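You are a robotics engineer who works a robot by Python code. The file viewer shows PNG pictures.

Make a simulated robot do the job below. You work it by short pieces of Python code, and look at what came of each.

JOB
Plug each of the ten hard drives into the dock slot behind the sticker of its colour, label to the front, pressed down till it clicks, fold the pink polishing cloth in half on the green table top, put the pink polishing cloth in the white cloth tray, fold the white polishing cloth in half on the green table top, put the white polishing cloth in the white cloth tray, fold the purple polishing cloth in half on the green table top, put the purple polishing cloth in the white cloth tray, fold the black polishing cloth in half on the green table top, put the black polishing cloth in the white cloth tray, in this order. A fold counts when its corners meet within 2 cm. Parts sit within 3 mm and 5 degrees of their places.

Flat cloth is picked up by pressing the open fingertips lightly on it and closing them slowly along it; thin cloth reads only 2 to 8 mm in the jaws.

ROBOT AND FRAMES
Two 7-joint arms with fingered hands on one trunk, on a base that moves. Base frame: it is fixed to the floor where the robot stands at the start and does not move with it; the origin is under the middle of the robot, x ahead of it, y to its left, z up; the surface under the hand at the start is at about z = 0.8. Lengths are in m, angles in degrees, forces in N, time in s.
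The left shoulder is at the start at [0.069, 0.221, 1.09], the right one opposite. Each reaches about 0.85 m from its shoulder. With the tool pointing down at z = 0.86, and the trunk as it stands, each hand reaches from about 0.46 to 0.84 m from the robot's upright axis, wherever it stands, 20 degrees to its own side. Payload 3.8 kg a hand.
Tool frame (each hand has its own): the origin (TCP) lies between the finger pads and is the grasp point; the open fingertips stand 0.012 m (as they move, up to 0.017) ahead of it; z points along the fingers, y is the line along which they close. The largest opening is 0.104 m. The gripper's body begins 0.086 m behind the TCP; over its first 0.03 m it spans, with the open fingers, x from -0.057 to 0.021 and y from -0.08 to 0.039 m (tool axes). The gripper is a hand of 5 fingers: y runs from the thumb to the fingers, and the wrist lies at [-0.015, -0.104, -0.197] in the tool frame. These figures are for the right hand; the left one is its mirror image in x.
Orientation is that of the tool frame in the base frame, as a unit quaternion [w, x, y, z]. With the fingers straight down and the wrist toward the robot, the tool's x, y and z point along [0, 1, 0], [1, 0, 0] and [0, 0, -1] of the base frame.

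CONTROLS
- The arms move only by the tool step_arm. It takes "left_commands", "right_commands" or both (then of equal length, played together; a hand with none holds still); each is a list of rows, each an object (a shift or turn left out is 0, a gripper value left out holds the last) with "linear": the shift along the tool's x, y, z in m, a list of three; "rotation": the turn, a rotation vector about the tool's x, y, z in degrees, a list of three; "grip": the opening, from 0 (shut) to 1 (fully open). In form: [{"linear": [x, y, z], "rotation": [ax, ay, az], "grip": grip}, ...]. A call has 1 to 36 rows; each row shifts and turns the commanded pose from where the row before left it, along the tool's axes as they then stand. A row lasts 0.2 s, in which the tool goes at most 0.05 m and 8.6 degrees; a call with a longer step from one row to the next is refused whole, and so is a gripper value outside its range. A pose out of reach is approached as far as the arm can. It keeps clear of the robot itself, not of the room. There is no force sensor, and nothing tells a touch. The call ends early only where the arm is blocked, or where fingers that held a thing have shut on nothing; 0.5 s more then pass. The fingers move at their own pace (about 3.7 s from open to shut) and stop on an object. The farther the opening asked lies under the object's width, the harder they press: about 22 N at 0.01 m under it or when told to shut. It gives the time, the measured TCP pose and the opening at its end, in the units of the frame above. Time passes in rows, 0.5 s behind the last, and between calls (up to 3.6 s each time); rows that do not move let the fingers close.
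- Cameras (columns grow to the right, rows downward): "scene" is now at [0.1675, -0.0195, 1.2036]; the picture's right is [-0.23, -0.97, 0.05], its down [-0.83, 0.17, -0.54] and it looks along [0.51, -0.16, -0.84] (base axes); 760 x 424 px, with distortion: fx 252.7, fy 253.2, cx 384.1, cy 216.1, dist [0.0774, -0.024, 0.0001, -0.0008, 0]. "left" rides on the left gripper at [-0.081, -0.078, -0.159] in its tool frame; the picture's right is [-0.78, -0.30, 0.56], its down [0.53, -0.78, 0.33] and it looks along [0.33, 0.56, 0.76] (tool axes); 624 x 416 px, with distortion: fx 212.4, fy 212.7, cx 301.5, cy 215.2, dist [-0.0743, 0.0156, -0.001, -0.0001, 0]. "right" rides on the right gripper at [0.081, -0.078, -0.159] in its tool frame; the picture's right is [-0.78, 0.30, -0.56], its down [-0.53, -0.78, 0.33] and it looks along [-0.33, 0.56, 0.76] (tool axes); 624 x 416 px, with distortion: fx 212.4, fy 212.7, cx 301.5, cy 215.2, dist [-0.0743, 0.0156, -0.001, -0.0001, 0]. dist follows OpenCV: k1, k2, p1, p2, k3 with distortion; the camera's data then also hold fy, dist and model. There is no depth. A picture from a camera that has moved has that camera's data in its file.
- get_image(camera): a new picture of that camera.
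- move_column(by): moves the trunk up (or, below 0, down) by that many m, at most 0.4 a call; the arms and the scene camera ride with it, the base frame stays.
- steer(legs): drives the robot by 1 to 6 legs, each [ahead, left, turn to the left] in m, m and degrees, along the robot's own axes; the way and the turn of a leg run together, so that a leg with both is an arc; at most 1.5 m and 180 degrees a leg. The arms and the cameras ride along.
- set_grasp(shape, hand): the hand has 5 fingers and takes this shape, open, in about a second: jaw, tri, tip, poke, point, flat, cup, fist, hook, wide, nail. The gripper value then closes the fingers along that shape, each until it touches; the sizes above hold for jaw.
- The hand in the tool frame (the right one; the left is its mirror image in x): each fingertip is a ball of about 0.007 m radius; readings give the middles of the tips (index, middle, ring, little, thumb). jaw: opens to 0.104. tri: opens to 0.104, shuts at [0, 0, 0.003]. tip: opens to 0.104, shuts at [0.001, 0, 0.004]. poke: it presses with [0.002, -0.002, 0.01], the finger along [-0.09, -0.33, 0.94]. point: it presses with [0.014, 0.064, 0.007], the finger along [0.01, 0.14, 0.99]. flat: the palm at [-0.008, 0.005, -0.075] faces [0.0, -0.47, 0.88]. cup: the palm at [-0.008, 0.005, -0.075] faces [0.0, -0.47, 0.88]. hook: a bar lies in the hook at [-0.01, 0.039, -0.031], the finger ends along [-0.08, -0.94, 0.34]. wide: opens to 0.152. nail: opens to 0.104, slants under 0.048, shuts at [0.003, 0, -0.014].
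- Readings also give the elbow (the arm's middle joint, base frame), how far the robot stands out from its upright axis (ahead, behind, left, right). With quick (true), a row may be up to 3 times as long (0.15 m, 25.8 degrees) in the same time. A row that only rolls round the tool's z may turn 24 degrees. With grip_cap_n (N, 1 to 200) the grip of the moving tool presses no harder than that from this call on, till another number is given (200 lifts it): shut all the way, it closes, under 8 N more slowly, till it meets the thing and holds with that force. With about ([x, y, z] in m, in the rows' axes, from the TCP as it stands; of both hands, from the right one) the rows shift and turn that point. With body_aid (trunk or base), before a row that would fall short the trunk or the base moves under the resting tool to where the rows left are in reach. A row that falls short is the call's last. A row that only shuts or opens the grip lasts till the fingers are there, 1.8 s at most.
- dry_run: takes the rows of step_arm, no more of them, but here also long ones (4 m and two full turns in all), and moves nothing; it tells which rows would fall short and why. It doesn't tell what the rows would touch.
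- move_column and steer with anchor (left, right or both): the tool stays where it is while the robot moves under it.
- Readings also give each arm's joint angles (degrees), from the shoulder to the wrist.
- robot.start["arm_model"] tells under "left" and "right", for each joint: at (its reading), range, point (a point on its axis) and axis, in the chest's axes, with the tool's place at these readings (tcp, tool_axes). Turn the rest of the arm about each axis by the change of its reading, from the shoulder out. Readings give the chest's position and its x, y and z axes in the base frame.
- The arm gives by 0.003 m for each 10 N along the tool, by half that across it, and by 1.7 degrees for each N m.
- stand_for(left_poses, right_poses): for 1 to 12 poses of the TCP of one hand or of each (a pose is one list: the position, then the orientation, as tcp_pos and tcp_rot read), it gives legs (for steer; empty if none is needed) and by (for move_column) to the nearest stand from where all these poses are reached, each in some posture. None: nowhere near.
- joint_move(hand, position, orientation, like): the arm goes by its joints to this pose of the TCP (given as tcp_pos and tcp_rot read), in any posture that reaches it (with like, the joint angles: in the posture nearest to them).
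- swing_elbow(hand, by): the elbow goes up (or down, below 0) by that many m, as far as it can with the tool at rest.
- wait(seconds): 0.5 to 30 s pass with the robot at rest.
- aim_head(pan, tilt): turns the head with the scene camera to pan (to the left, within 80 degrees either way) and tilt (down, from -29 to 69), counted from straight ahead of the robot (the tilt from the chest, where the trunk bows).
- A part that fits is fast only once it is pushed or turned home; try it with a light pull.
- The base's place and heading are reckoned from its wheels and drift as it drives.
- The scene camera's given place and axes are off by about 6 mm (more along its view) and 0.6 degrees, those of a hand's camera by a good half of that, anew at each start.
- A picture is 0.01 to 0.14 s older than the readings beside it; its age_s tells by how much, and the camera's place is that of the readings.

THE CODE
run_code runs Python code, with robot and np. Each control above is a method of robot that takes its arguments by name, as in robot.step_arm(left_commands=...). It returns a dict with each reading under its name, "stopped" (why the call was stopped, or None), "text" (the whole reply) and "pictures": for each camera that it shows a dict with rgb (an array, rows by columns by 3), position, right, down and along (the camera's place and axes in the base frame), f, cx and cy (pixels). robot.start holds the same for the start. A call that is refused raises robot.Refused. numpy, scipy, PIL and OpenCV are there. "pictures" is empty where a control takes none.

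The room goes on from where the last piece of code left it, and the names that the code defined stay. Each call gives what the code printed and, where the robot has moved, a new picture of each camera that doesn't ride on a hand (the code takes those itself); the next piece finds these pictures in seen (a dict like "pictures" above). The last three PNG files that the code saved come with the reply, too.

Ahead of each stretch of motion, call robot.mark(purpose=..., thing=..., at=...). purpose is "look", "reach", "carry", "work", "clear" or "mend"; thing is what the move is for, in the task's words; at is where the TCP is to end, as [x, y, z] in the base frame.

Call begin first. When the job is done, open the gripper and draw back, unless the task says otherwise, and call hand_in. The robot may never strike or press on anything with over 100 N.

Request:
begin()

```text
The code runs in /workdir/runs/start0.
t: 0.0
left_tcp_pos: [0.4742, 0.2595, 1.0405]
left_tcp_rot: [0.0, 0.708, 0.706, -0.005]
left_opening: 0.1037
left_shape: jaw
left_fingertips: [[-0.0058, 0.058, 0.0035], [0.0112, 0.0594, 0.0039], [0.0277, 0.06, -0.0001], [0.0428, 0.0575, -0.0189], [0.0, -0.0591, 0.0025]]
left_joint angles: [61.2, 48.5, -11.4, 124.9, 57.6, -115.0, 36.6]
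left_elbow: [0.2382, 0.4361, 0.983]
right_tcp_pos: [0.5119, -0.1446, 1.1245]
right_tcp_rot: [-0.001, 0.706, 0.708, -0.001]
right_opening: 0.1037
right_shape: jaw
right_fingertips: [[0.006, 0.0576, 0.0027], [-0.0107, 0.0594, 0.0038], [-0.0282, 0.059, 0.0006], [-0.0427, 0.0567, -0.0188], [-0.0001, -0.0591, 0.0023]]
right_joint angles: [104.5, 41.4, -51.9, 107.6, -111.0, 109.5, -126.0]
right_elbow: [0.3028, -0.397, 1.119]
trunk travel left (down, up): [-0.174, 0.282]
robot x, y, heading: [-0.0002, 0.0001, 0.2]
stands out: [0.59, 0.32, 0.52, 0.48]
chest position: [0.0303, -0.0001, 1.0985]
chest axes: [[0.9783, 0.0, -0.2073], [0.0, 1.0, 0.0], [0.2073, 0.0, 0.9783]]
head pan, tilt: [-13.4, 45.9]
at 0 s; pictures: scene
```

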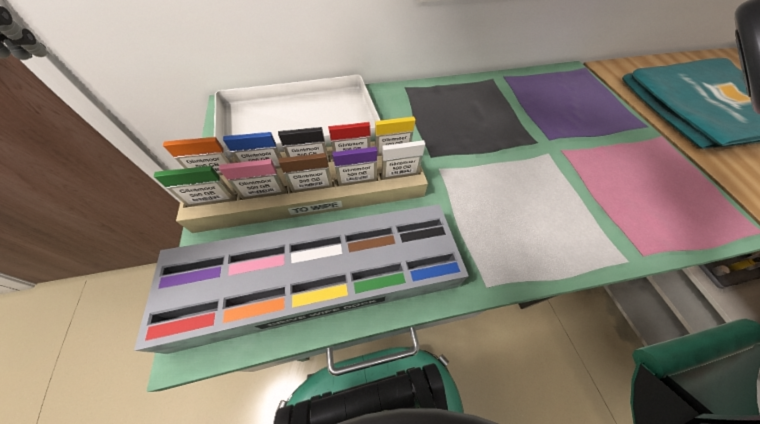

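```python
import numpy as np, cv2, json
from PIL import Image
s=robot.start
print(s.keys())
for k,v in s.items():
    if k not in('pictures','text'): print(k,v)
p=s['pictures']['scene']
print({k:v for k,v in p.items() if k!='rgb'})
im=Image.fromarray(p['rgb']); im.resize((1520,848),Image.LANCZOS).save('a.png')
l=robot.get_image(camera='left'); r=robot.get_image(camera='right')
print(l.keys())
Image.fromarray(l['pictures']['left']['rgb']).resize((1248,832),Image.LANCZOS).save('l.png')
Image.fromarray(r['pictures']['right']['rgb']).resize((1248,832),Image.LANCZOS).save('r.png')
print({k:v for k,v in l['pictures']['left'].items() if k!='rgb'})
print({k:v for k,v in r['pictures']['right'].items() if k!='rgb'})
```

```text
dict_keys(['stopped', 'text', 't', 'left_tcp_pos', 'left_tcp_rot', 'left_opening', 'left_shape', 'left_fingertips', 'left_joint angles', 'left_elbow', 'right_tcp_pos', 'right_tcp_rot', 'right_opening', 'right_shape', 'right_fingertips', 'right_joint angles', 'right_elbow', 'trunk travel left (down, up)', 'robot x, y, heading', 'stands out', 'chest position', 'chest axes', 'head pan, tilt', 'pictures', 'arm_model'])
stopped None
t 0.0
left_tcp_pos [0.4742, 0.2595, 1.0405]
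left_tcp_rot [0.0, 0.708, 0.706, -0.005]
left_opening 0.1037
left_shape jaw
left_fingertips [[-0.0058, 0.058, 0.0035], [0.0112, 0.0594, 0.0039], [0.0277, 0.06, -0.0001], [0.0428, 0.0575, -0.0189], [0.0, -0.0591, 0.0025]]
left_joint angles [61.2, 48.5, -11.4, 124.9, 57.6, -115.0, 36.6]
left_elbow [0.2382, 0.4361, 0.983]
right_tcp_pos [0.5119, -0.1446, 1.1245]
right_tcp_rot [-0.001, 0.706, 0.708, -0.001]
right_opening 0.1037
right_shape jaw
right_fingertips [[0.006, 0.0576, 0.0027], [-0.0107, 0.0594, 0.0038], [-0.0282, 0.059, 0.0006], [-0.0427, 0.0567, -0.0188], [-0.0001, -0.0591, 0.0023]]
right_joint angles [104.5, 41.4, -51.9, 107.6, -111.0, 109.5, -126.0]
right_elbow [0.3028, -0.397, 1.119]
trunk travel left (down, up) [-0.174, 0.282]
robot x, y, heading [-0.0002, 0.0001, 0.2]
stands out [0.59, 0.32, 0.52, 0.48]
chest position [0.0303, -0.0001, 1.0985]
chest axes [[0.9783, 0.0, -0.2073], [0.0, 1.0, 0.0], [0.2073, 0.0, 0.9783]]
head pan, tilt [-13.4, 45.9]
arm_model {'left': {'at': [61.18, 48.52, -11.36, 124.91, 57.59, -115.04, 36.59], 'range': [[-66.0, 170.0], [-23.0, 147.0], [-147.0, 147.0], [2.0, 144.0], [-164.0, 164.0], [-115.0, 115.0], [-172.0, 172.0]], 'point': [[0.0396, 0.152, 0.0002], [0.0396, 0.2211, 0.0002], [0.0905, 0.2867, -0.0277], [0.2269, 0.436, -0.0697], [0.2681, 0.3957, 0.0229], [0.304, 0.2762, 0.2078], [0.3453, 0.2758, 0.1714]], 'axis': [[0.0, -1.0, 0.0], [0.4818, 0.0, 0.8763], [-0.5804, -0.7492, 0.3191], [0.5487, -0.6494, -0.5265], [-0.1612, 0.5358, -0.8288], [-0.3984, -0.8037, -0.442], [-0.7499, 0.0078, 0.6616]], 'slides': [False, False, False, False, False, False, False], 'tcp': [0.4459, 0.2594, 0.0356], 'tool_axes': [[0.005, 1.0, -0.0062], [0.9796, -0.0036, 0.2007], [0.2007, -0.0071, -0.9796]]}, 'right': {'at': [104.51, 41.36, -51.89, 107.6, -110.97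, 109.47, -126.01], 'range': [[-66.0, 170.0], [-23.0, 147.0], [-147.0, 147.0], [2.0, 144.0], [-164.0, 164.0], [-115.0, 115.0], [-172.0, 172.0]], 'point': [[0.0396, -0.1521, 0.0002], [0.0396, -0.2211, 0.0002], [0.1033, -0.279, 0.0167], [0.2621, -0.3966, 0.0767], [0.2975, -0.3299, 0.1553], [0.3226, -0.1598, 0.2974], [0.3641, -0.1597, 0.2612]], 'axis': [[0.0, -1.0, 0.0], [0.2508, 0.0, -0.968], [0.7266, -0.6608, 0.1882], [-0.5921, -0.4632, 0.6595], [0.1125, 0.7627, 0.6368], [-0.5333, 0.5871, -0.609], [0.7529, 0.0013, -0.6581]], 'slides': [False, False, False, False, False, False, False], 'tcp': [0.4653, -0.1446, 0.1258], 'tool_axes': [[-0.0016, 1.0, 0.0001], [0.9787, 0.0015, 0.2053], [0.2053, 0.0005, -0.9787]]}}
{'position': array([ 0.1675, -0.0195,  1.2036]), 'right': array([-0.2262, -0.9729,  0.048 ]), 'down': array([-0.8282,  0.1662, -0.5353]), 'along': array([ 0.5128, -0.1608, -0.8433]), 'f': 252.7, 'cx': 384.1, 'cy': 216.1, 'fy': 253.2, 'dist': array([ 0.0774, -0.024 ,  0.0001, -0.0008,  0.    ]), 'model': 'radial', 'age_s': 0.033}
dict_keys(['stopped', 'text', 'taken', 'pictures'])
{'position': array([0.3962, 0.1797, 1.2003]), 'right': array([-0.3026, -0.7786, -0.5498]), 'down': array([-0.7771,  0.5354, -0.3305]), 'along': array([ 0.5518,  0.3272, -0.7671]), 'f': 212.4, 'cx': 301.5, 'cy': 215.2, 'fy': 212.7, 'dist': array([-0.0743,  0.0156, -0.001 , -0.0001,  0.    ]), 'model': 'radial', 'age_s': 0.031}
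{'position': array([ 0.4342, -0.0635,  1.2825]), 'right': array([ 0.2983, -0.7763,  0.5554]), 'down': array([-0.7767, -0.5356, -0.3314]), 'along': array([ 0.5547, -0.3326, -0.7627]), 'f': 212.4, 'cx': 301.5, 'cy': 215.2, 'fy': 212.7, 'dist': array([-0.0743,  0.0156, -0.001 , -0.0001,  0.    ]), 'model': 'radial', 'age_s': 0.041}
at 0 s; pictures: a.png, l.png, r.png
```

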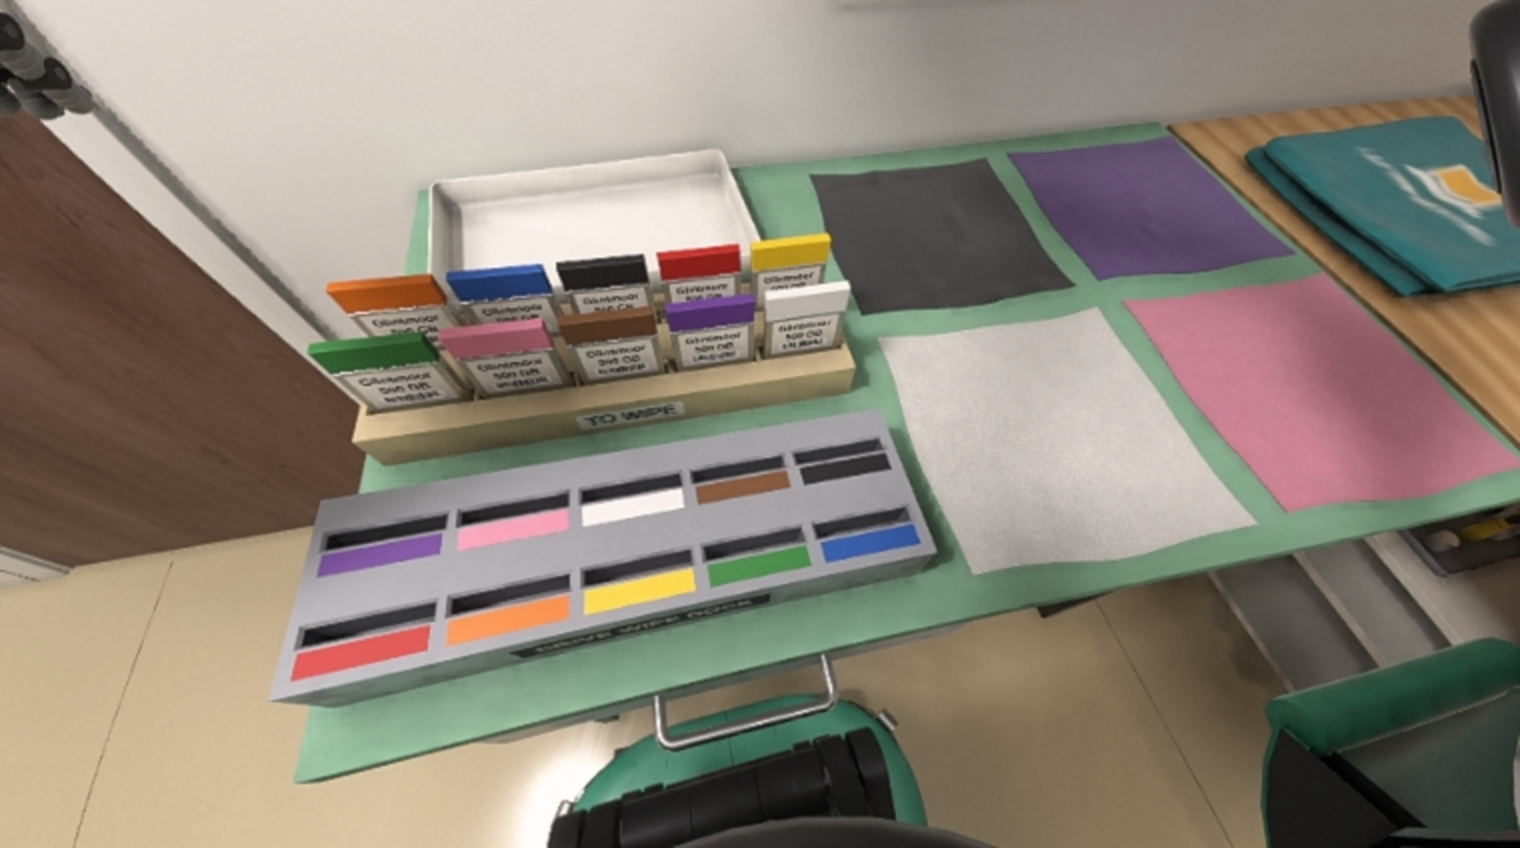

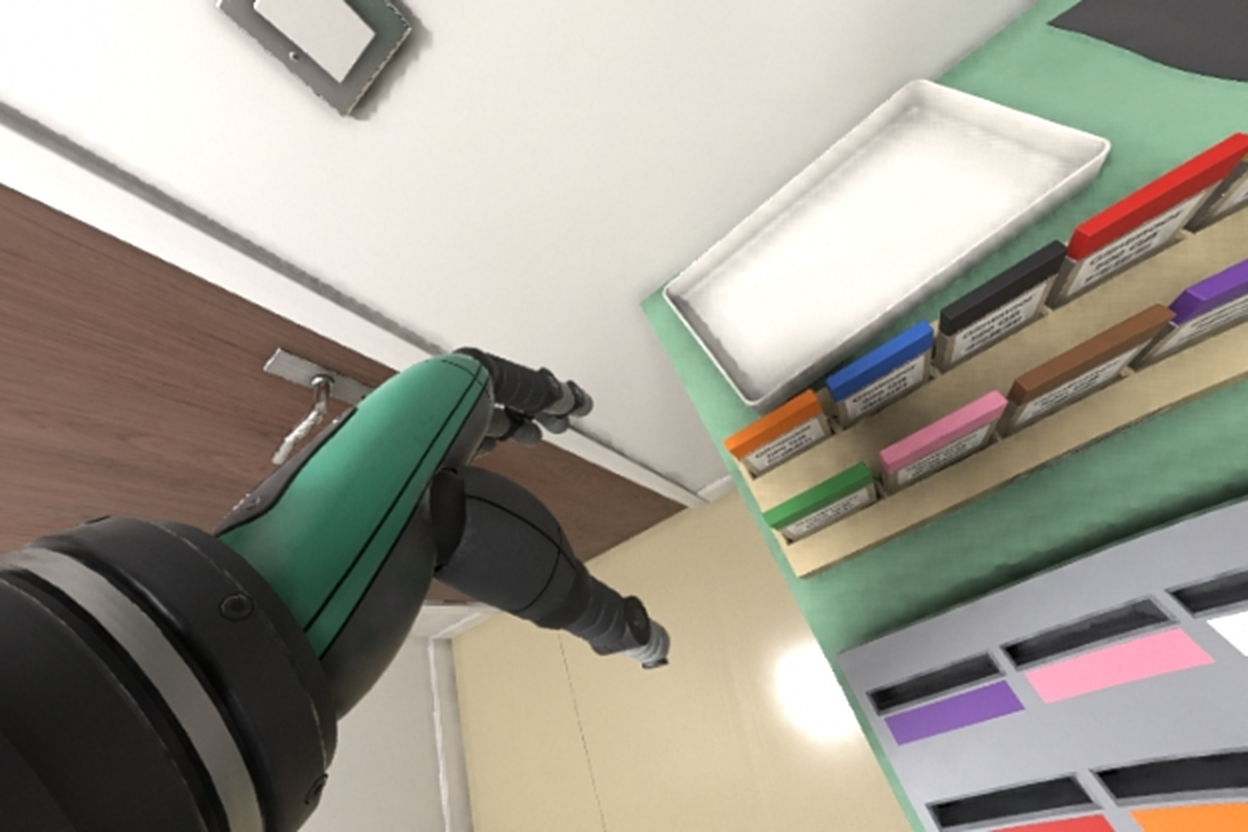

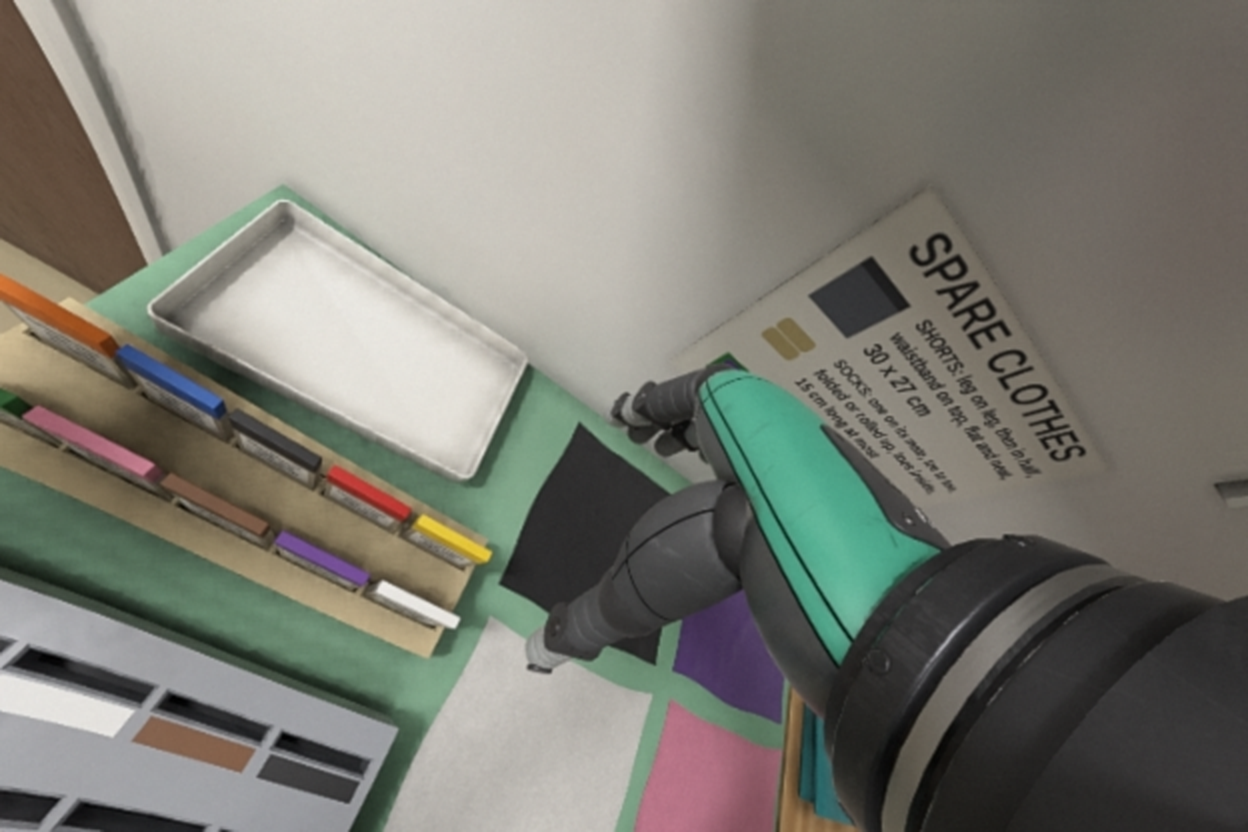

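```python
from scipy.spatial.transform import Rotation as Rot
from scipy.optimize import least_squares
from PIL import ImageDraw
def KD(p):
    return np.array([[p['f'],0,p['cx']],[0,p['fy'],p['cy']],[0,0,1.]]), np.array(p['dist'],float)
def Rc(p):
    R=np.array([p['right'],p['down'],p['along']],float).T
    u,_,vt=np.linalg.svd(R); return u@vt
def ray(p,uv):
    K,D=KD(p)
    n=cv2.undistortPointsIter(np.array(uv,float).reshape(-1,1,2),K,D,None,None,(3,100,1e-9)).reshape(-1,2)
    d=np.c_[n,np.ones(len(n))]@Rc(p).T
    d/=np.linalg.norm(d,axis=1)[:,None]
    return d[0] if np.ndim(uv)==1 else d
def proj(p,X):
    K,D=KD(p); X=np.array(X,float)
    Xc=(X.reshape(-1,3)-p['position'])@Rc(p)
    uv,_=cv2.projectPoints(Xc.reshape(-1,1,3),np.zeros(3),np.zeros(3),K,D)
    uv=uv.reshape(-1,2)
    return uv[0] if X.ndim==1 else uv
def onz(p,uv,z):
    d=ray(p,uv); o=np.array(p['position'])
    if d.ndim==1: return o+d*(z-o[2])/d[2]
    return o+d*((z-o[2])/d[:,2])[:,None]
def tri(obs):
    A=np.zeros((3,3));b=np.zeros(3)
    for p,uv in obs:
        d=ray(p,uv);M=np.eye(3)-np.outer(d,d);A+=M;b+=M@p['position']
    X=np.linalg.solve(A,b)
    return X,[np.round(proj(p,X)-uv,1) for p,uv in obs]
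def crop(p,box,sc,name,pts=None,grid=10,gamma=1.0,lines=None):
    x0,y0,x1,y1=box
    a=p['rgb']
    if gamma!=1: a=(255*(a/255.)**gamma).astype(np.uint8)
    im=Image.fromarray(a).crop(box).resize(((x1-x0)*sc,(y1-y0)*sc),Image.BICUBIC)
    d=ImageDraw.Draw(im)
    f=lambda u,v:((u-x0+.5)*sc,(v-y0+.5)*sc)
    if grid:
        for x in range((x0//grid+1)*grid,x1,grid):
            X=f(x,0)[0]; d.line([X,0,X,6],fill='yellow'); 
            if x%(2*grid)==0: d.text((X-8,8),str(x),fill='yellow')
        for y in range((y0//grid+1)*grid,y1,grid):
            Y=f(0,y)[1]; d.line([0,Y,6,Y],fill='yellow'); 
            if y%(2*grid)==0: d.text((8,Y-5),str(y),fill='yellow')
    if pts is not None:
        for u,v in np.array(pts).reshape(-1,2):
            X,Y=f(u,v); d.line([X-4,Y,X+4,Y],fill='cyan'); d.line([X,Y-4,X,Y+4],fill='cyan')
    if lines is not None:
        for L in lines:
            d.line([f(*q) for q in L],fill='cyan')
    im.save(name)
S0=s['pictures']['scene'];L0=l['pictures']['left'];R0=r['pictures']['right']
crop(S0,(130,190,490,370),4,'a.png')
crop(S0,(140,100,440,240),5,'b.png')
crop(L0,(340,40,624,416),4,'c.png')
```

```text
at 0 s; pictures: a.png, b.png, c.png
```

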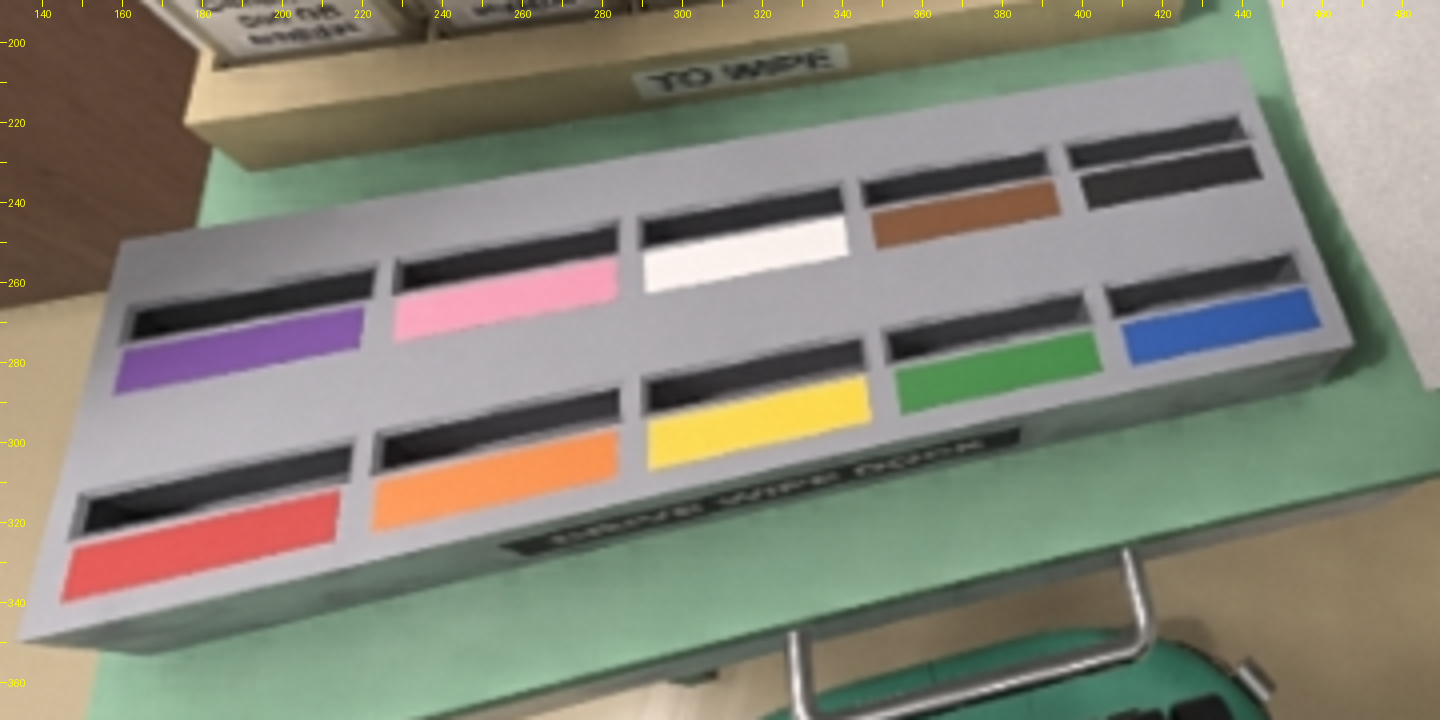

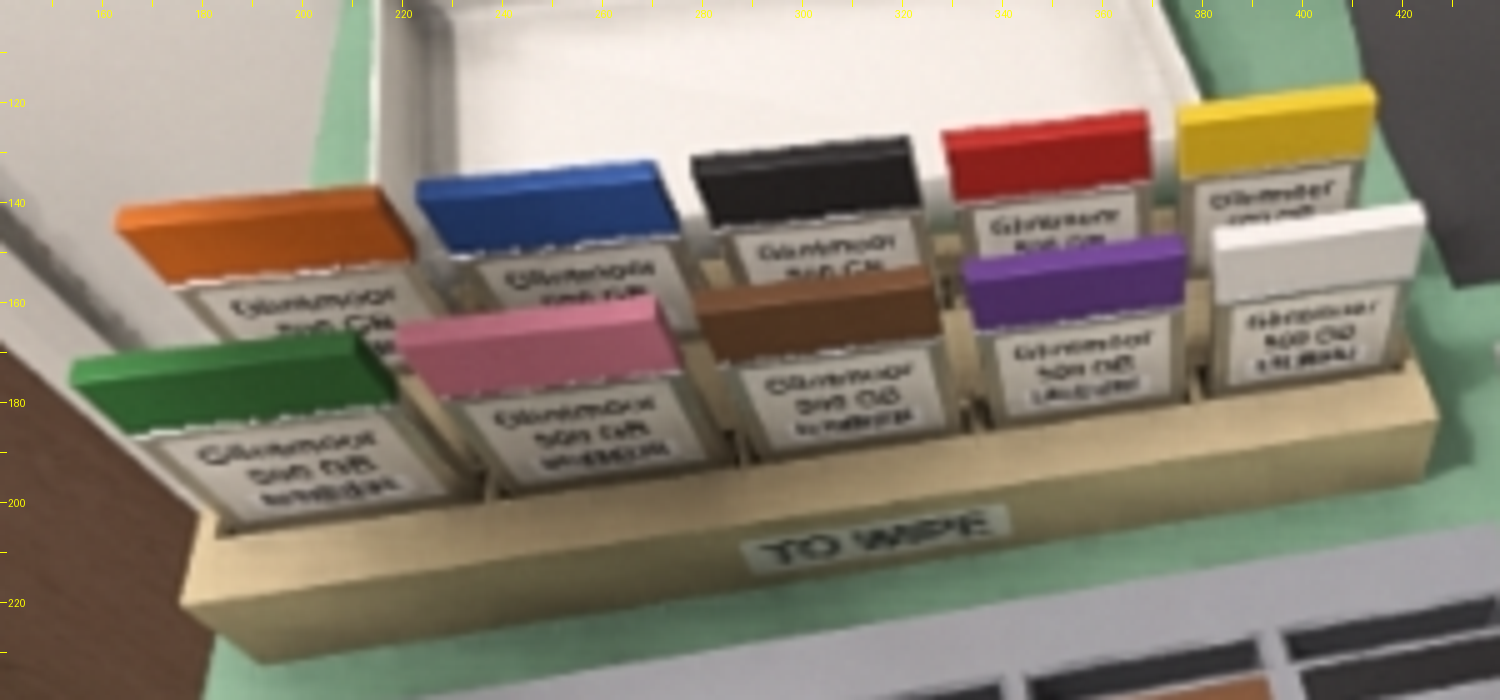

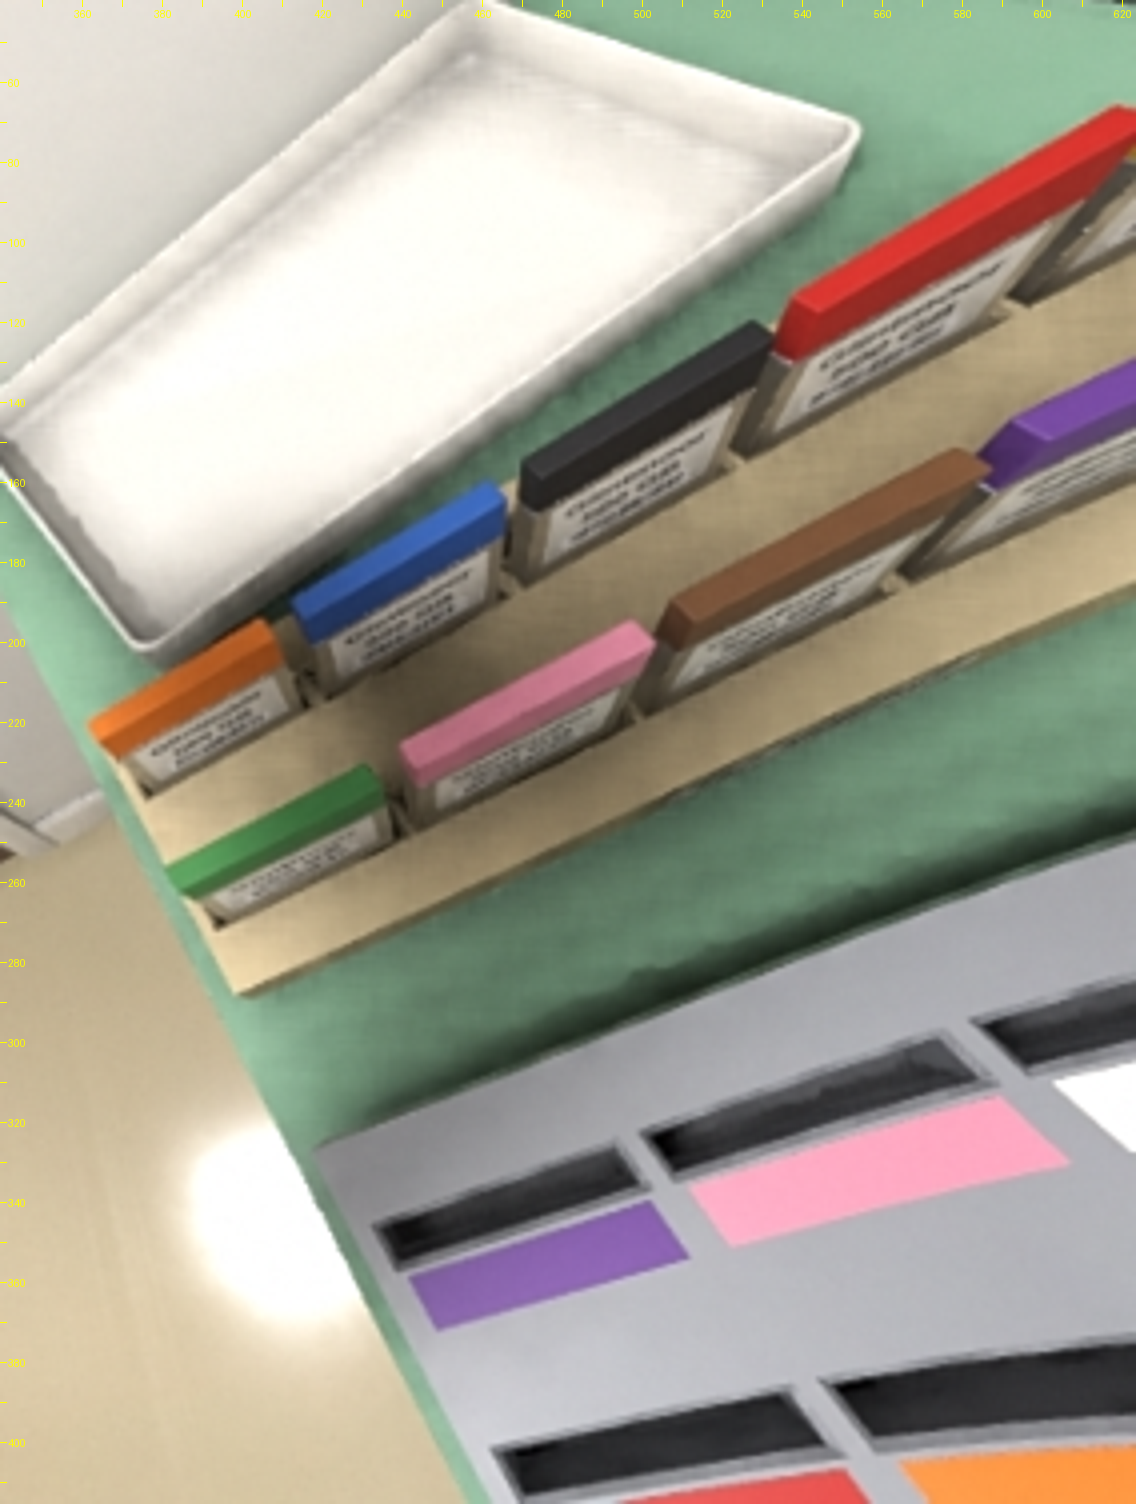

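```python
crop(R0,(0,120,280,416),5,'a.png')
def cs(x,y,box,sc): return (x/sc+box[0]-.5,y/sc+box[1]-.5)
A=lambda x,y:cs(x,y,(130,190),4)
B=lambda x,y:cs(x,y,(140,100),5)
C=lambda x,y:cs(x,y,(340,40),4)
pairs={'purple st FL':(A(114,396),C(437,1332)),'purple st FR':(A(360,347),C(690,1257)),'purple st BL':(A(122,352),C(408,1278)),'purple st BR':(A(364,306),C(653,1199)),
'pink FL':(A(393,343),C(731,1247)),'pink FR':(A(617,297),C(1071,1162)),'pink BR':(A(617,257),C(1001,1096)),
'dock BL':(A(121,240),C(315,1150)),
'rack FL':(B(181,603),C(237,995)),
'green top FL':(B(70,381),C(176,893)),'green top BR':(B(354,331),C(366,765)),
'orange top BR':(B(380,185),C(263,618)),'blue top BR':(B(655,160),C(488,481)),'black BR':(B(908,135),C(753,320)),'red BL':(B(941,130),C(790,292)),
'pink BR top':(B(655,294),C(633,620)),
}
for k,(a,b) in pairs.items():
    X,e=tri([(S0,a),(L0,b)]);print(k,X.round(4),e)
```

```text
purple st FL [0.3277 0.2203 0.8588] [array([-0.7,  0.5]), array([ 0.2, -0.6])]
purple st FR [0.327  0.1507 0.8602] [array([-0.7,  0.6]), array([ 0.3, -0.9])]
purple st BL [0.3423 0.2203 0.8594] [array([-0.3,  0.2]), array([ 0.1, -0.3])]
purple st BR [0.3414 0.1501 0.8612] [array([-0.4,  0.3]), array([ 0.1, -0.5])]
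pink FL [0.3263 0.1409 0.8599] [array([-0.7,  0.5]), array([ 0.2, -0.9])]
pink FR [0.3256 0.0708 0.8618] [array([-0.9,  0.9]), array([ 0.5, -1.6])]
pink BR [0.3403 0.0705 0.8625] [array([-0.9,  1. ]), array([ 0.5, -1.7])]
dock BL [0.3831 0.2265 0.8621] [array([ 0.1, -0.1]), array([-0. ,  0.1])]
rack FL [0.4385 0.2256 0.8484] [array([-0.4,  0.3]), array([ 0.2, -0.4])]
green top FL [0.4657 0.2175 0.9163] [array([-0.7,  0.4]), array([ 0.3, -0.7])]
green top BR [0.472  0.1493 0.9175] [array([-0.3,  0.3]), array([ 0.1, -0.4])]
orange top BR [0.5308 0.1472 0.9191] [array([-0.3,  0.4]), array([ 0.1, -0.6])]
blue top BR [0.5303 0.069  0.919 ] [array([-0.5,  0.8]), array([ 0.3, -1.2])]
black BR [ 0.5285 -0.0098  0.9204] [array([-0.5,  1.1]), array([ 0.6, -1.8])]
red BL [ 0.5297 -0.0208  0.9203] [array([-0.4,  0.9]), array([ 0.6, -1.6])]
pink BR top [0.4713 0.0698 0.9188] [array([-0.6,  0.8]), array([ 0.4, -1.4])]
at 0 s; pictures: a.png
```

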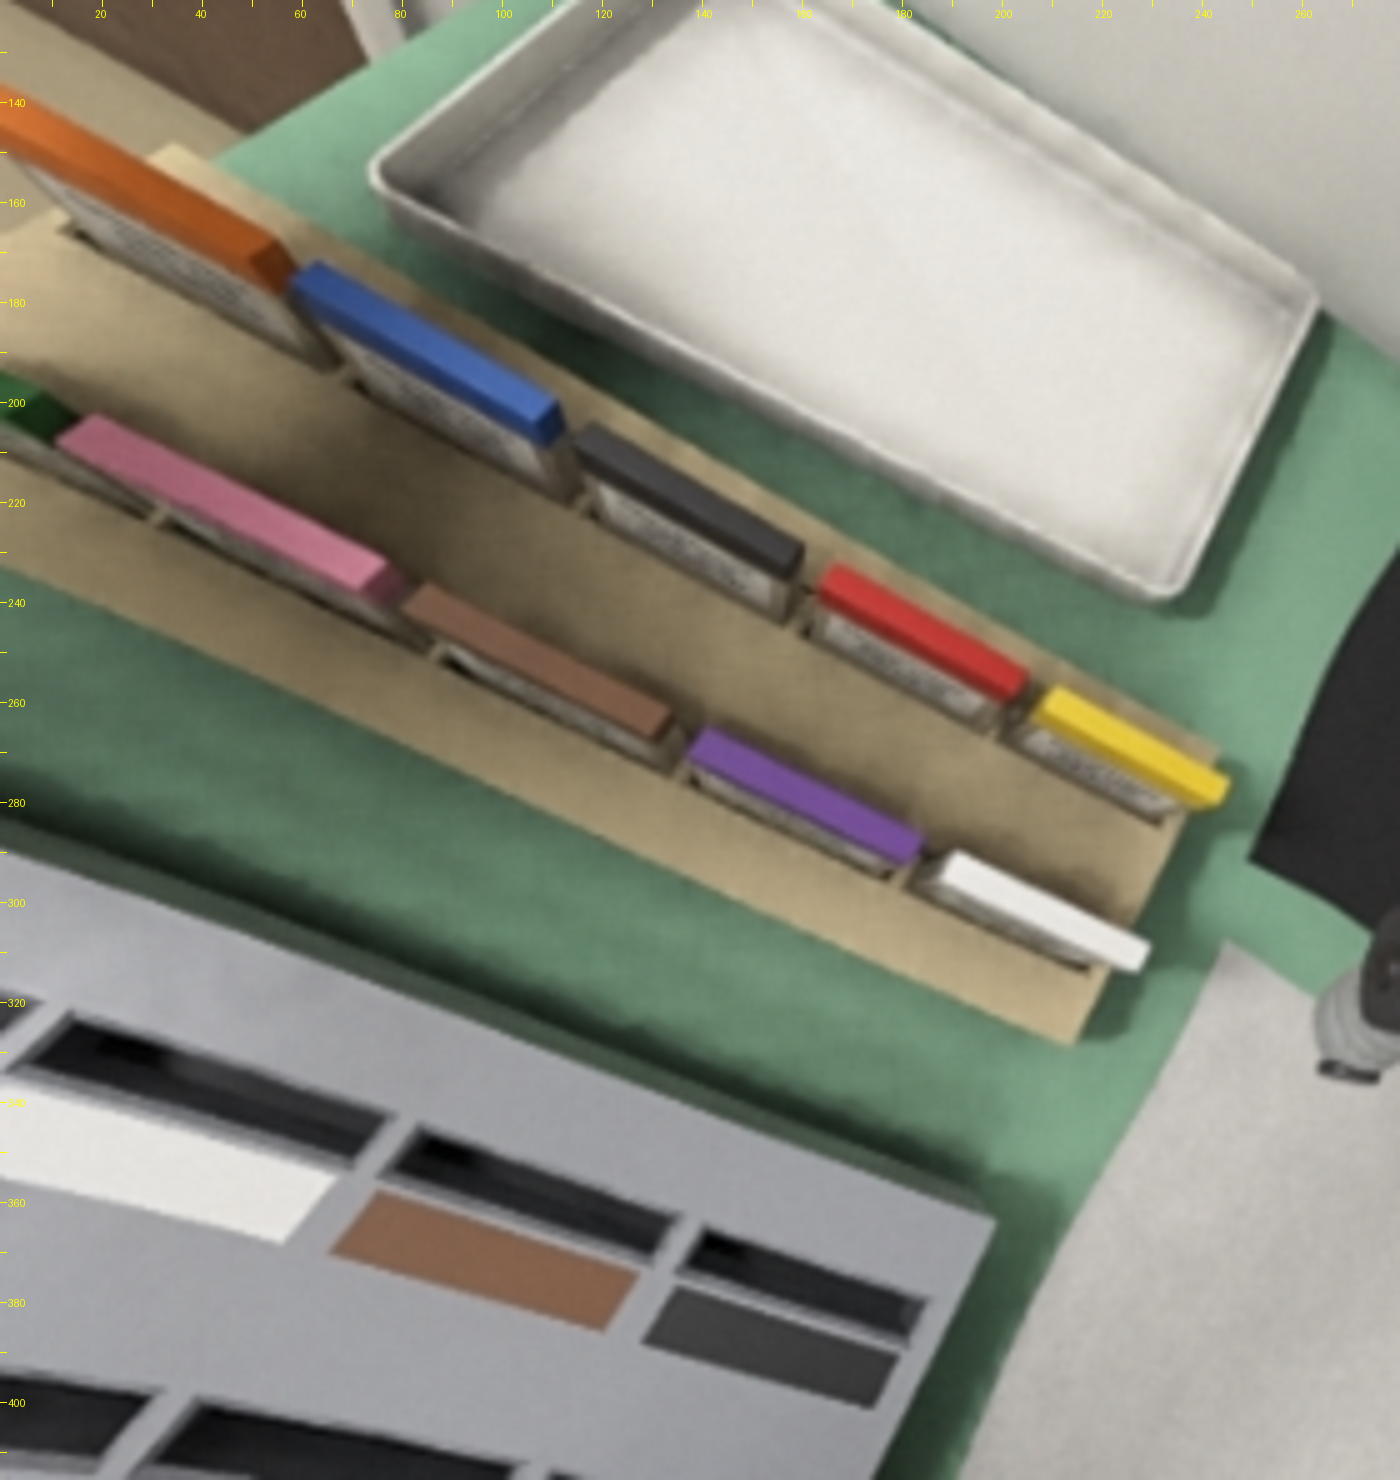

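```python
D=lambda x,y:cs(x,y,(0,120),5)
pairs={'brown st FL':(A(877,249),D(329,1252)),'brown st FR':(A(1061,213),D(604,1332)),'brown st BL':(A(872,213),D(378,1190)),
'black st FL':(A(1088,210),D(641,1342)),'black st FR':(A(1263,177),D(874,1409)),'white st FR':(A(849,253),D(283,1244)),
'dock BR':(A(1238,58),D(997,1220)),
'rack FR':(B(1439,418),D(1074,1046)),
'white top BR':(B(1421,201),D(1151,946)),'white top BL':(B(1212,224),D(955,850)),
'yellow BR':(B(1370,83),D(1229,782)),'yellow BL':(B(1176,105),D(1056,686)),
'red BL':(B(941,130),D(835,563)),'red BR':(B(1146,109),D(1028,673)),
'black BR':(B(908,135),D(803,545)),'blue BR':(B(655,160),D(558,400)),'pink BR':(B(655,294),D(388,560)),
}
for k,(a,b) in pairs.items():
    X,e=tri([(S0,a),(R0,b)]);print(k,X.round(4),e)
print()
for k,(a,b) in {'red BL':(C(790,292),D(835,563)),'black BR':(C(753,320),D(803,545)),'blue BR':(C(488,481),D(558,400)),'pink BR':(C(633,620),D(388,560)),'white st FL':(C(1053,1082),D(0,1085))}.items():
    X,e=tri([(L0,a),(R0,b)]);print(k,X.round(4),e)
# table things
E=lambda x,y:(x/2-.25,y/2-.25)
for k,(a,b) in {'black cloth FL':(E(860,315),D(1249,860)),'white cloth BL':(E(879,338),D(1227,939)),'black BL':(E(809,175),E(580,423)),'tray BR':(E(722,151),E(527,358)),'tray BL':(E(431,184),E(283,200)),'white BR':(E(1099,308),E(652,693)),'pink BL':(E(1123,301),E(670,700))}.items():
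    X,e=tri([(S0,a),(R0,b)]);print(k,X.round(4),e)
for k,uv in {'white':[(879,338),(1099,308),(1257,523),(974,574)],'pink':[(1123,301),(1324,274),(1519,462),(1287,511)],'black':[(809,175),(987,158),(1076,286),(860,315)],'purple':[(1007,153),(1172,137),(1296,254),(1099,280)],'table':[(296,783),(418,190),(1160,122),(1519,500)]}.items():
    print(k,onz(S0,np.array([E(*q) for q in uv]),0.805).round(3).tolist())
```

```text
brown st FL [ 0.3271 -0.0188  0.8594] [array([-1.,  0.]), array([1.1, 0.5])]
brown st FR [ 0.326  -0.0873  0.8625] [array([-1.5,  0.1]), array([1.4, 0.9])]
brown st BL [ 0.3413 -0.0192  0.8606] [array([-1.,  0.]), array([1.1, 0.5])]
black st FL [ 0.3256 -0.0975  0.8616] [array([-1.7,  0.1]), array([1.6, 1. ])]
black st FR [ 0.3246 -0.1656  0.8641] [array([-2.5,  0.2]), array([1.9, 1.6])]
white st FR [ 0.3269 -0.0091  0.8607] [array([-0.7,  0. ]), array([0.9, 0.3])]
dock BR [ 0.3786 -0.1745  0.8654] [array([-2.3,  0.2]), array([1.8, 1.5])]
rack FR [ 0.433  -0.1749  0.8546] [array([-1.8,  0.2]), array([1.4, 1.1])]
white top BR [ 0.4664 -0.1653  0.9252] [array([-1.9,  0.3]), array([1.5, 1.2])]
white top BL [ 0.4685 -0.0978  0.9251] [array([-1.1,  0. ]), array([1. , 0.7])]
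yellow BR [ 0.5217 -0.1644  0.9285] [array([-1.6,  0.2]), array([1.2, 1. ])]
yellow BL [ 0.524  -0.0985  0.9269] [array([-0.8,  0. ]), array([0.6, 0.5])]
red BL [ 0.5259 -0.0222  0.9249] [array([0.3, 0. ]), array([-0.3, -0.2])]
red BR [ 0.5235 -0.0886  0.9269] [array([-0.5,  0. ]), array([0.4, 0.3])]
black BR [ 0.5263 -0.0117  0.9239] [array([0.4, 0. ]), array([-0.4, -0.3])]
blue BR [0.5296 0.0659 0.9202] [array([1.4, 0.3]), array([-1.3, -0.9])]
pink BR [0.473  0.0675 0.9181] [array([1.2, 0.2]), array([-1.3, -0.8])]

red BL [ 0.5288 -0.0215  0.9169] [array([0.9, 0.4]), array([ 0.2, -0.6])]
black BR [ 0.5287 -0.0111  0.9158] [array([0.4, 0.2]), array([ 0.1, -0.3])]
blue BR [0.5323 0.0672 0.9112] [array([0.3, 0.2]), array([ 0.1, -0.3])]
pink BR [0.473  0.0682 0.9109] [array([-0.5, -0.4]), array([-0.3,  0.5])]
white st FL [0.3405 0.0611 0.8586] [array([-2.8, -2. ]), array([-2.2,  2. ])]
black cloth FL [ 0.5223 -0.2165  0.8234] [array([-1.4,  0.2]), array([1. , 0.8])]
white cloth BL [ 0.4898 -0.2243  0.8212] [array([-2.4,  0.3]), array([1.8, 1.5])]
black BL [ 0.7442 -0.2216  0.8407] [array([-0.4,  0.1]), array([0.3, 0.3])]
tray BR [ 0.7588 -0.1162  0.8697] [array([-0.7, -0. ]), array([0.5, 0.4])]
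tray BL [0.759  0.1939 0.8512] [array([2.4, 0.8]), array([-1.7, -1.8])]
white BR [ 0.4801 -0.4595  0.8249] [array([-5.1,  1.2]), array([3. , 2.5])]
pink BL [ 0.4802 -0.485   0.8298] [array([-4.8,  1.2]), array([2.7, 2.2])]
white [[0.503, -0.238, 0.805], [0.498, -0.496, 0.805], [0.241, -0.481, 0.805], [0.248, -0.226, 0.805]]
pink [[0.502, -0.529, 0.805], [0.496, -0.788, 0.805], [0.242, -0.772, 0.805], [0.245, -0.514, 0.805]]
black [[0.801, -0.243, 0.805], [0.797, -0.503, 0.805], [0.535, -0.49, 0.805], [0.539, -0.229, 0.805]]
purple [[0.803, -0.537, 0.805], [0.796, -0.799, 0.805], [0.533, -0.782, 0.805], [0.539, -0.521, 0.805]]
table [[0.223, 0.24, 0.805], [0.83, 0.241, 0.805], [0.837, -0.807, 0.805], [0.21, -0.733, 0.805]]
at 0 s; pictures: none, as the robot has not moved
```

```python
Q0=[0,0.70711,0.70711,0]
def P(x,y,z,q=Q0): return [x,y,z]+list(q)
ps=[P(x,y,z) for x in(0.292,0.527) for y in(-0.133,0.185) for z in (0.9,1.02)]
for kw in ({'left_poses':ps},{'right_poses':ps},{'left_poses':[P(x,y,z) for x in(0.292,0.527) for y in(-0.054,0.185) for z in (0.9,1.02)],'right_poses':[P(x,y,z) for x in(0.292,0.527) for y in(-0.133,0.105) for z in (0.9,1.02)]}):
    r=robot.stand_for(**kw); print({k:v for k,v in r.items() if k not in('pictures',)})
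AM=s['arm_model']
def fk(hand,q,full=False):
    m=AM[hand]; R=np.eye(3); t=np.zeros(3); pts=[]
    for i in range(7):
        a=np.array(m['axis'][i]);a/=np.linalg.norm(a);p=np.array(m['point'][i])
        pts.append(R@p+t)
        Ri=Rot.from_rotvec(a*np.radians(q[i]-m['at'][i])).as_matrix()
        t=t+R@(p-Ri@p);R=R@Ri
    T=np.array(m['tool_axes']).T;u,_,vt=np.linalg.svd(T);T=u@vt
    out=(R@np.array(m['tcp'])+t,R@T)
    return out+(np.array(pts),) if full else out
ca=np.array(s['chest axes']).T;cp=np.array(s['chest position'])
for h in('left','right'):
    p,R,pts=fk(h,s[h+'_joint angles'],True);print(ca@p+cp,(ca@R).round(3),(pts@ca.T+cp).round(3))
```

```text
{'stopped': None, 'text': 'legs: [[-0.075, -0.15, 0.0]]\nby: 0.1', 'legs': [[-0.075, -0.15, 0.0]], 'by': 0.1}
{'stopped': None, 'text': 'legs: [[-0.075, 0.225, 0.0]]\nby: 0.1', 'legs': [[-0.075, 0.225, 0.0]], 'by': 0.1}
{'stopped': None, 'text': 'legs: [[0.0, -0.225, 0.0], [0.0, 0.0, 30.0]]\nby: 0.1', 'legs': [[0.0, -0.225, 0.0], [0.0, 0.0, 30.0]], 'by': 0.1}
[0.47403091 0.25898379 1.04086961] [[ 0.004  1.    -0.007]
 [ 1.    -0.004 -0.008]
 [-0.008 -0.007 -1.   ]] [[0.069 0.152 1.09 ]
 [0.069 0.221 1.09 ]
 [0.113 0.287 1.053]
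 [0.238 0.436 0.983]
 [0.297 0.395 1.065]
 [0.371 0.276 1.239]
 [0.404 0.276 1.195]]
[ 0.51167373 -0.14515273  1.12498165] [[-0.     1.    -0.002]
 [ 1.     0.     0.   ]
 [ 0.    -0.002 -1.   ]] [[ 0.069 -0.152  1.09 ]
 [ 0.069 -0.221  1.09 ]
 [ 0.135 -0.279  1.093]
 [ 0.302 -0.397  1.119]
 [ 0.353 -0.33   1.189]
 [ 0.408 -0.16   1.322]
 [ 0.441 -0.16   1.278]]
at 0 s; pictures: scene
```

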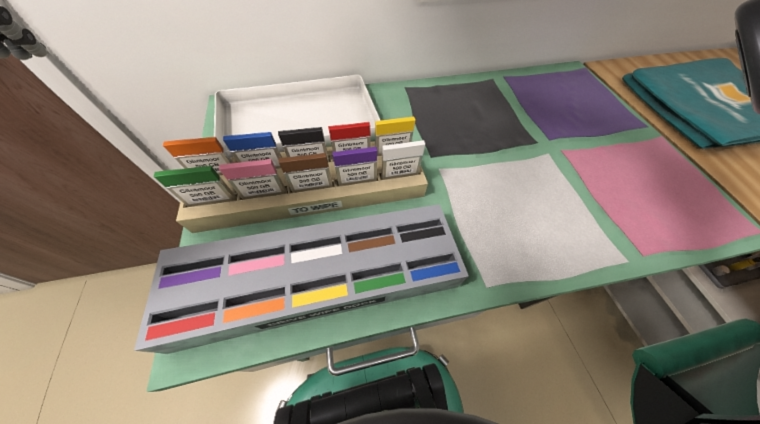

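```python
Rdown=np.array([[0,1,0],[1,0,0],[0,0,-1.]])
def ik(hand,p,R,cp,ca,q0,w=0.002):
    rng=np.array(AM[hand]['range']);mid=rng.mean(1);half=(rng[:,1]-rng[:,0])/2
    pc=ca.T@(np.array(p)-cp);Rc_=ca.T@R
    def f(q):
        a,b=fk(hand,q)
        return np.r_[(a-pc),0.3*Rot.from_matrix(b@Rc_.T).as_rotvec(),w*((q-mid)/half)**5]
    r=least_squares(f,np.clip(q0,rng[:,0]+1e-3,rng[:,1]-1e-3),bounds=(rng[:,0],rng[:,1]),x_scale=50,max_nfev=60)
    return r.x,np.linalg.norm(r.fun[:6]),np.min(np.minimum(r.x-rng[:,0],rng[:,1]-r.x))
import time
t0=time.time()
pts=[(0.292,-0.133,0.9),(0.292,0.185,0.9),(0.292,0.185,0.98),(0.292,0.03,0.9),(0.527,-0.133,0.9),(0.527,-0.133,0.98),(0.527,0.185,0.98)]
for dz in(0,0.1,0.2):
  for bx in(-0.08,-0.14,-0.2):
    by=-0.17
    out=[]
    for p in pts:
        q,e,m=ik('left',p,Rdown,cp+[bx,by,dz],ca,np.array(s['left_joint angles']))
        out.append((round(e,3),round(m)))
    print(dz,bx,out)
print(time.time()-t0)
```

```text
0 -0.08 [(np.float64(0.0), 2), (np.float64(0.002), 0), (np.float64(0.0), 3), (np.float64(0.042), 0), (np.float64(0.0), 35), (np.float64(0.0), 32), (np.float64(0.0), 35)]
0 -0.14 [(np.float64(0.0), 12), (np.float64(0.0), 10), (np.float64(0.0), 13), (np.float64(0.0), 2), (np.float64(0.0), 36), (np.float64(0.0), 30), (np.float64(0.0), 36)]
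0 -0.2 [(np.float64(0.0), 24), (np.float64(0.0), 22), (np.float64(0.0), 24), (np.float64(0.0), 14), (np.float64(0.0), 30), (np.float64(0.0), 33), (np.float64(0.0), 40)]
0.1 -0.08 [(np.float64(0.0), 5), (np.float64(0.0), 3), (np.float64(0.001), 0), (np.float64(0.028), 0), (np.float64(0.0), 43), (np.float64(0.0), 36), (np.float64(0.0), 33)]
0.1 -0.14 [(np.float64(0.0), 15), (np.float64(0.0), 13), (np.float64(0.0), 10), (np.float64(0.0), 5), (np.float64(0.0), 40), (np.float64(0.0), 35), (np.float64(0.0), 46)]
0.1 -0.2 [(np.float64(0.0), 26), (np.float64(0.0), 24), (np.float64(0.0), 22), (np.float64(0.0), 17), (np.float64(0.0), 28), (np.float64(0.0), 31), (np.float64(0.0), 48)]
0.2 -0.08 [(np.float64(0.0), 16), (np.float64(0.0), 13), (np.float64(0.0), 5), (np.float64(0.0), 6), (np.float64(0.0), 47), (np.float64(0.0), 44), (np.float64(0.0), 47)]
0.2 -0.14 [(np.float64(0.0), 24), (np.float64(0.0), 22), (np.float64(0.0), 14), (np.float64(0.0), 15), (np.float64(0.0), 38), (np.float64(0.0), 39), (np.float64(0.0), 47)]
0.2 -0.2 [(np.float64(0.0), 35), (np.float64(0.0), 33), (np.float64(0.0), 26), (np.float64(0.0), 26), (np.float64(0.0), 23), (np.float64(0.0), 28), (np.float64(0.0), 50)]
7.620567798614502
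at 0 s; pictures: none, as the robot has not moved
```

```python
robot.mark(purpose='reach',thing='hard drives',at=[0.274,0.09,1.04])
r=robot.steer(legs=[[-0.2,-0.17,0]])
print(r['text'])
r=robot.aim_head(pan=20,tilt=30)
print(r['text'])
def pic(c): return robot.get_image(camera=c)['pictures'][c]
S1=pic('scene');L1=pic('left');R1=pic('right')
st=r
def show(p,name,sc=2): 
    a=p['rgb'];Image.fromarray(a).resize((a.shape[1]*sc,a.shape[0]*sc),Image.BICUBIC).save(name)
show(S1,'a.png');show(L1,'b.png');show(R1,'c.png')
```

```text
t: 2.5
left_tcp_pos: [0.2672, 0.0888, 1.041]
left_tcp_rot: [0.0, 0.708, 0.707, -0.005]
left_opening: 0.1037
left_shape: jaw
left_fingertips: [[-0.0058, 0.058, 0.0035], [0.0112, 0.0594, 0.0039], [0.0277, 0.06, -0.0001], [0.0428, 0.0575, -0.0189], [0.0, -0.0591, 0.0025]]
left_joint angles: [61.2, 48.5, -11.3, 124.9, 57.6, -115.1, 36.6]
left_elbow: [0.0311, 0.2651, 0.9831]
right_tcp_pos: [0.3059, -0.3153, 1.1251]
right_tcp_rot: [-0.001, 0.706, 0.708, -0.001]
right_opening: 0.1037
right_shape: jaw
right_fingertips: [[0.006, 0.0576, 0.0027], [-0.0107, 0.0594, 0.0038], [-0.0282, 0.059, 0.0006], [-0.0427, 0.0567, -0.0188], [-0.0001, -0.0591, 0.0023]]
right_joint angles: [104.5, 41.3, -51.9, 107.6, -111.0, 109.5, -126.0]
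right_elbow: [0.0979, -0.5671, 1.119]
trunk travel left (down, up): [-0.174, 0.282]
robot x, y, heading: [-0.2042, -0.1704, 0.1]
stands out: [0.59, 0.36, 0.52, 0.48]
chest position: [-0.176, -0.1721, 1.0982]
chest axes: [[0.9784, 0.0024, -0.2066], [-0.0024, 1.0, 0.0004], [0.2066, 0.0001, 0.9784]]
head pan, tilt: [-13.4, 45.9]
t: 3.9
left_tcp_pos: [0.2682, 0.0893, 1.0404]
left_tcp_rot: [0.0, 0.708, 0.707, -0.005]
left_opening: 0.1037
left_shape: jaw
left_fingertips: [[-0.0058, 0.058, 0.0035], [0.0112, 0.0594, 0.0039], [0.0277, 0.06, -0.0001], [0.0428, 0.0575, -0.0189], [0.0, -0.0591, 0.0025]]
left_joint angles: [61.2, 48.5, -11.3, 124.9, 57.6, -115.1, 36.6]
left_elbow: [0.0311, 0.2651, 0.9831]
right_tcp_pos: [0.3067, -0.3145, 1.1245]
right_tcp_rot: [-0.001, 0.706, 0.708, -0.001]
right_opening: 0.1037
right_shape: jaw
right_fingertips: [[0.006, 0.0576, 0.0027], [-0.0107, 0.0594, 0.0038], [-0.0282, 0.059, 0.0006], [-0.0427, 0.0567, -0.0188], [-0.0001, -0.0591, 0.0023]]
right_joint angles: [104.5, 41.3, -51.9, 107.6, -111.0, 109.5, -126.0]
right_elbow: [0.0979, -0.5671, 1.119]
trunk travel left (down, up): [-0.174, 0.282]
robot x, y, heading: [-0.2039, -0.1702, 0.1]
stands out: [0.59, 0.36, 0.52, 0.47]
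chest position: [-0.1752, -0.1715, 1.0985]
chest axes: [[0.9783, 0.0024, -0.2073], [-0.0025, 1.0, 0.0], [0.2073, 0.0006, 0.9783]]
head pan, tilt: [20.0, 29.9]
at 4 s; pictures: scene, a.png, b.png, c.png
```

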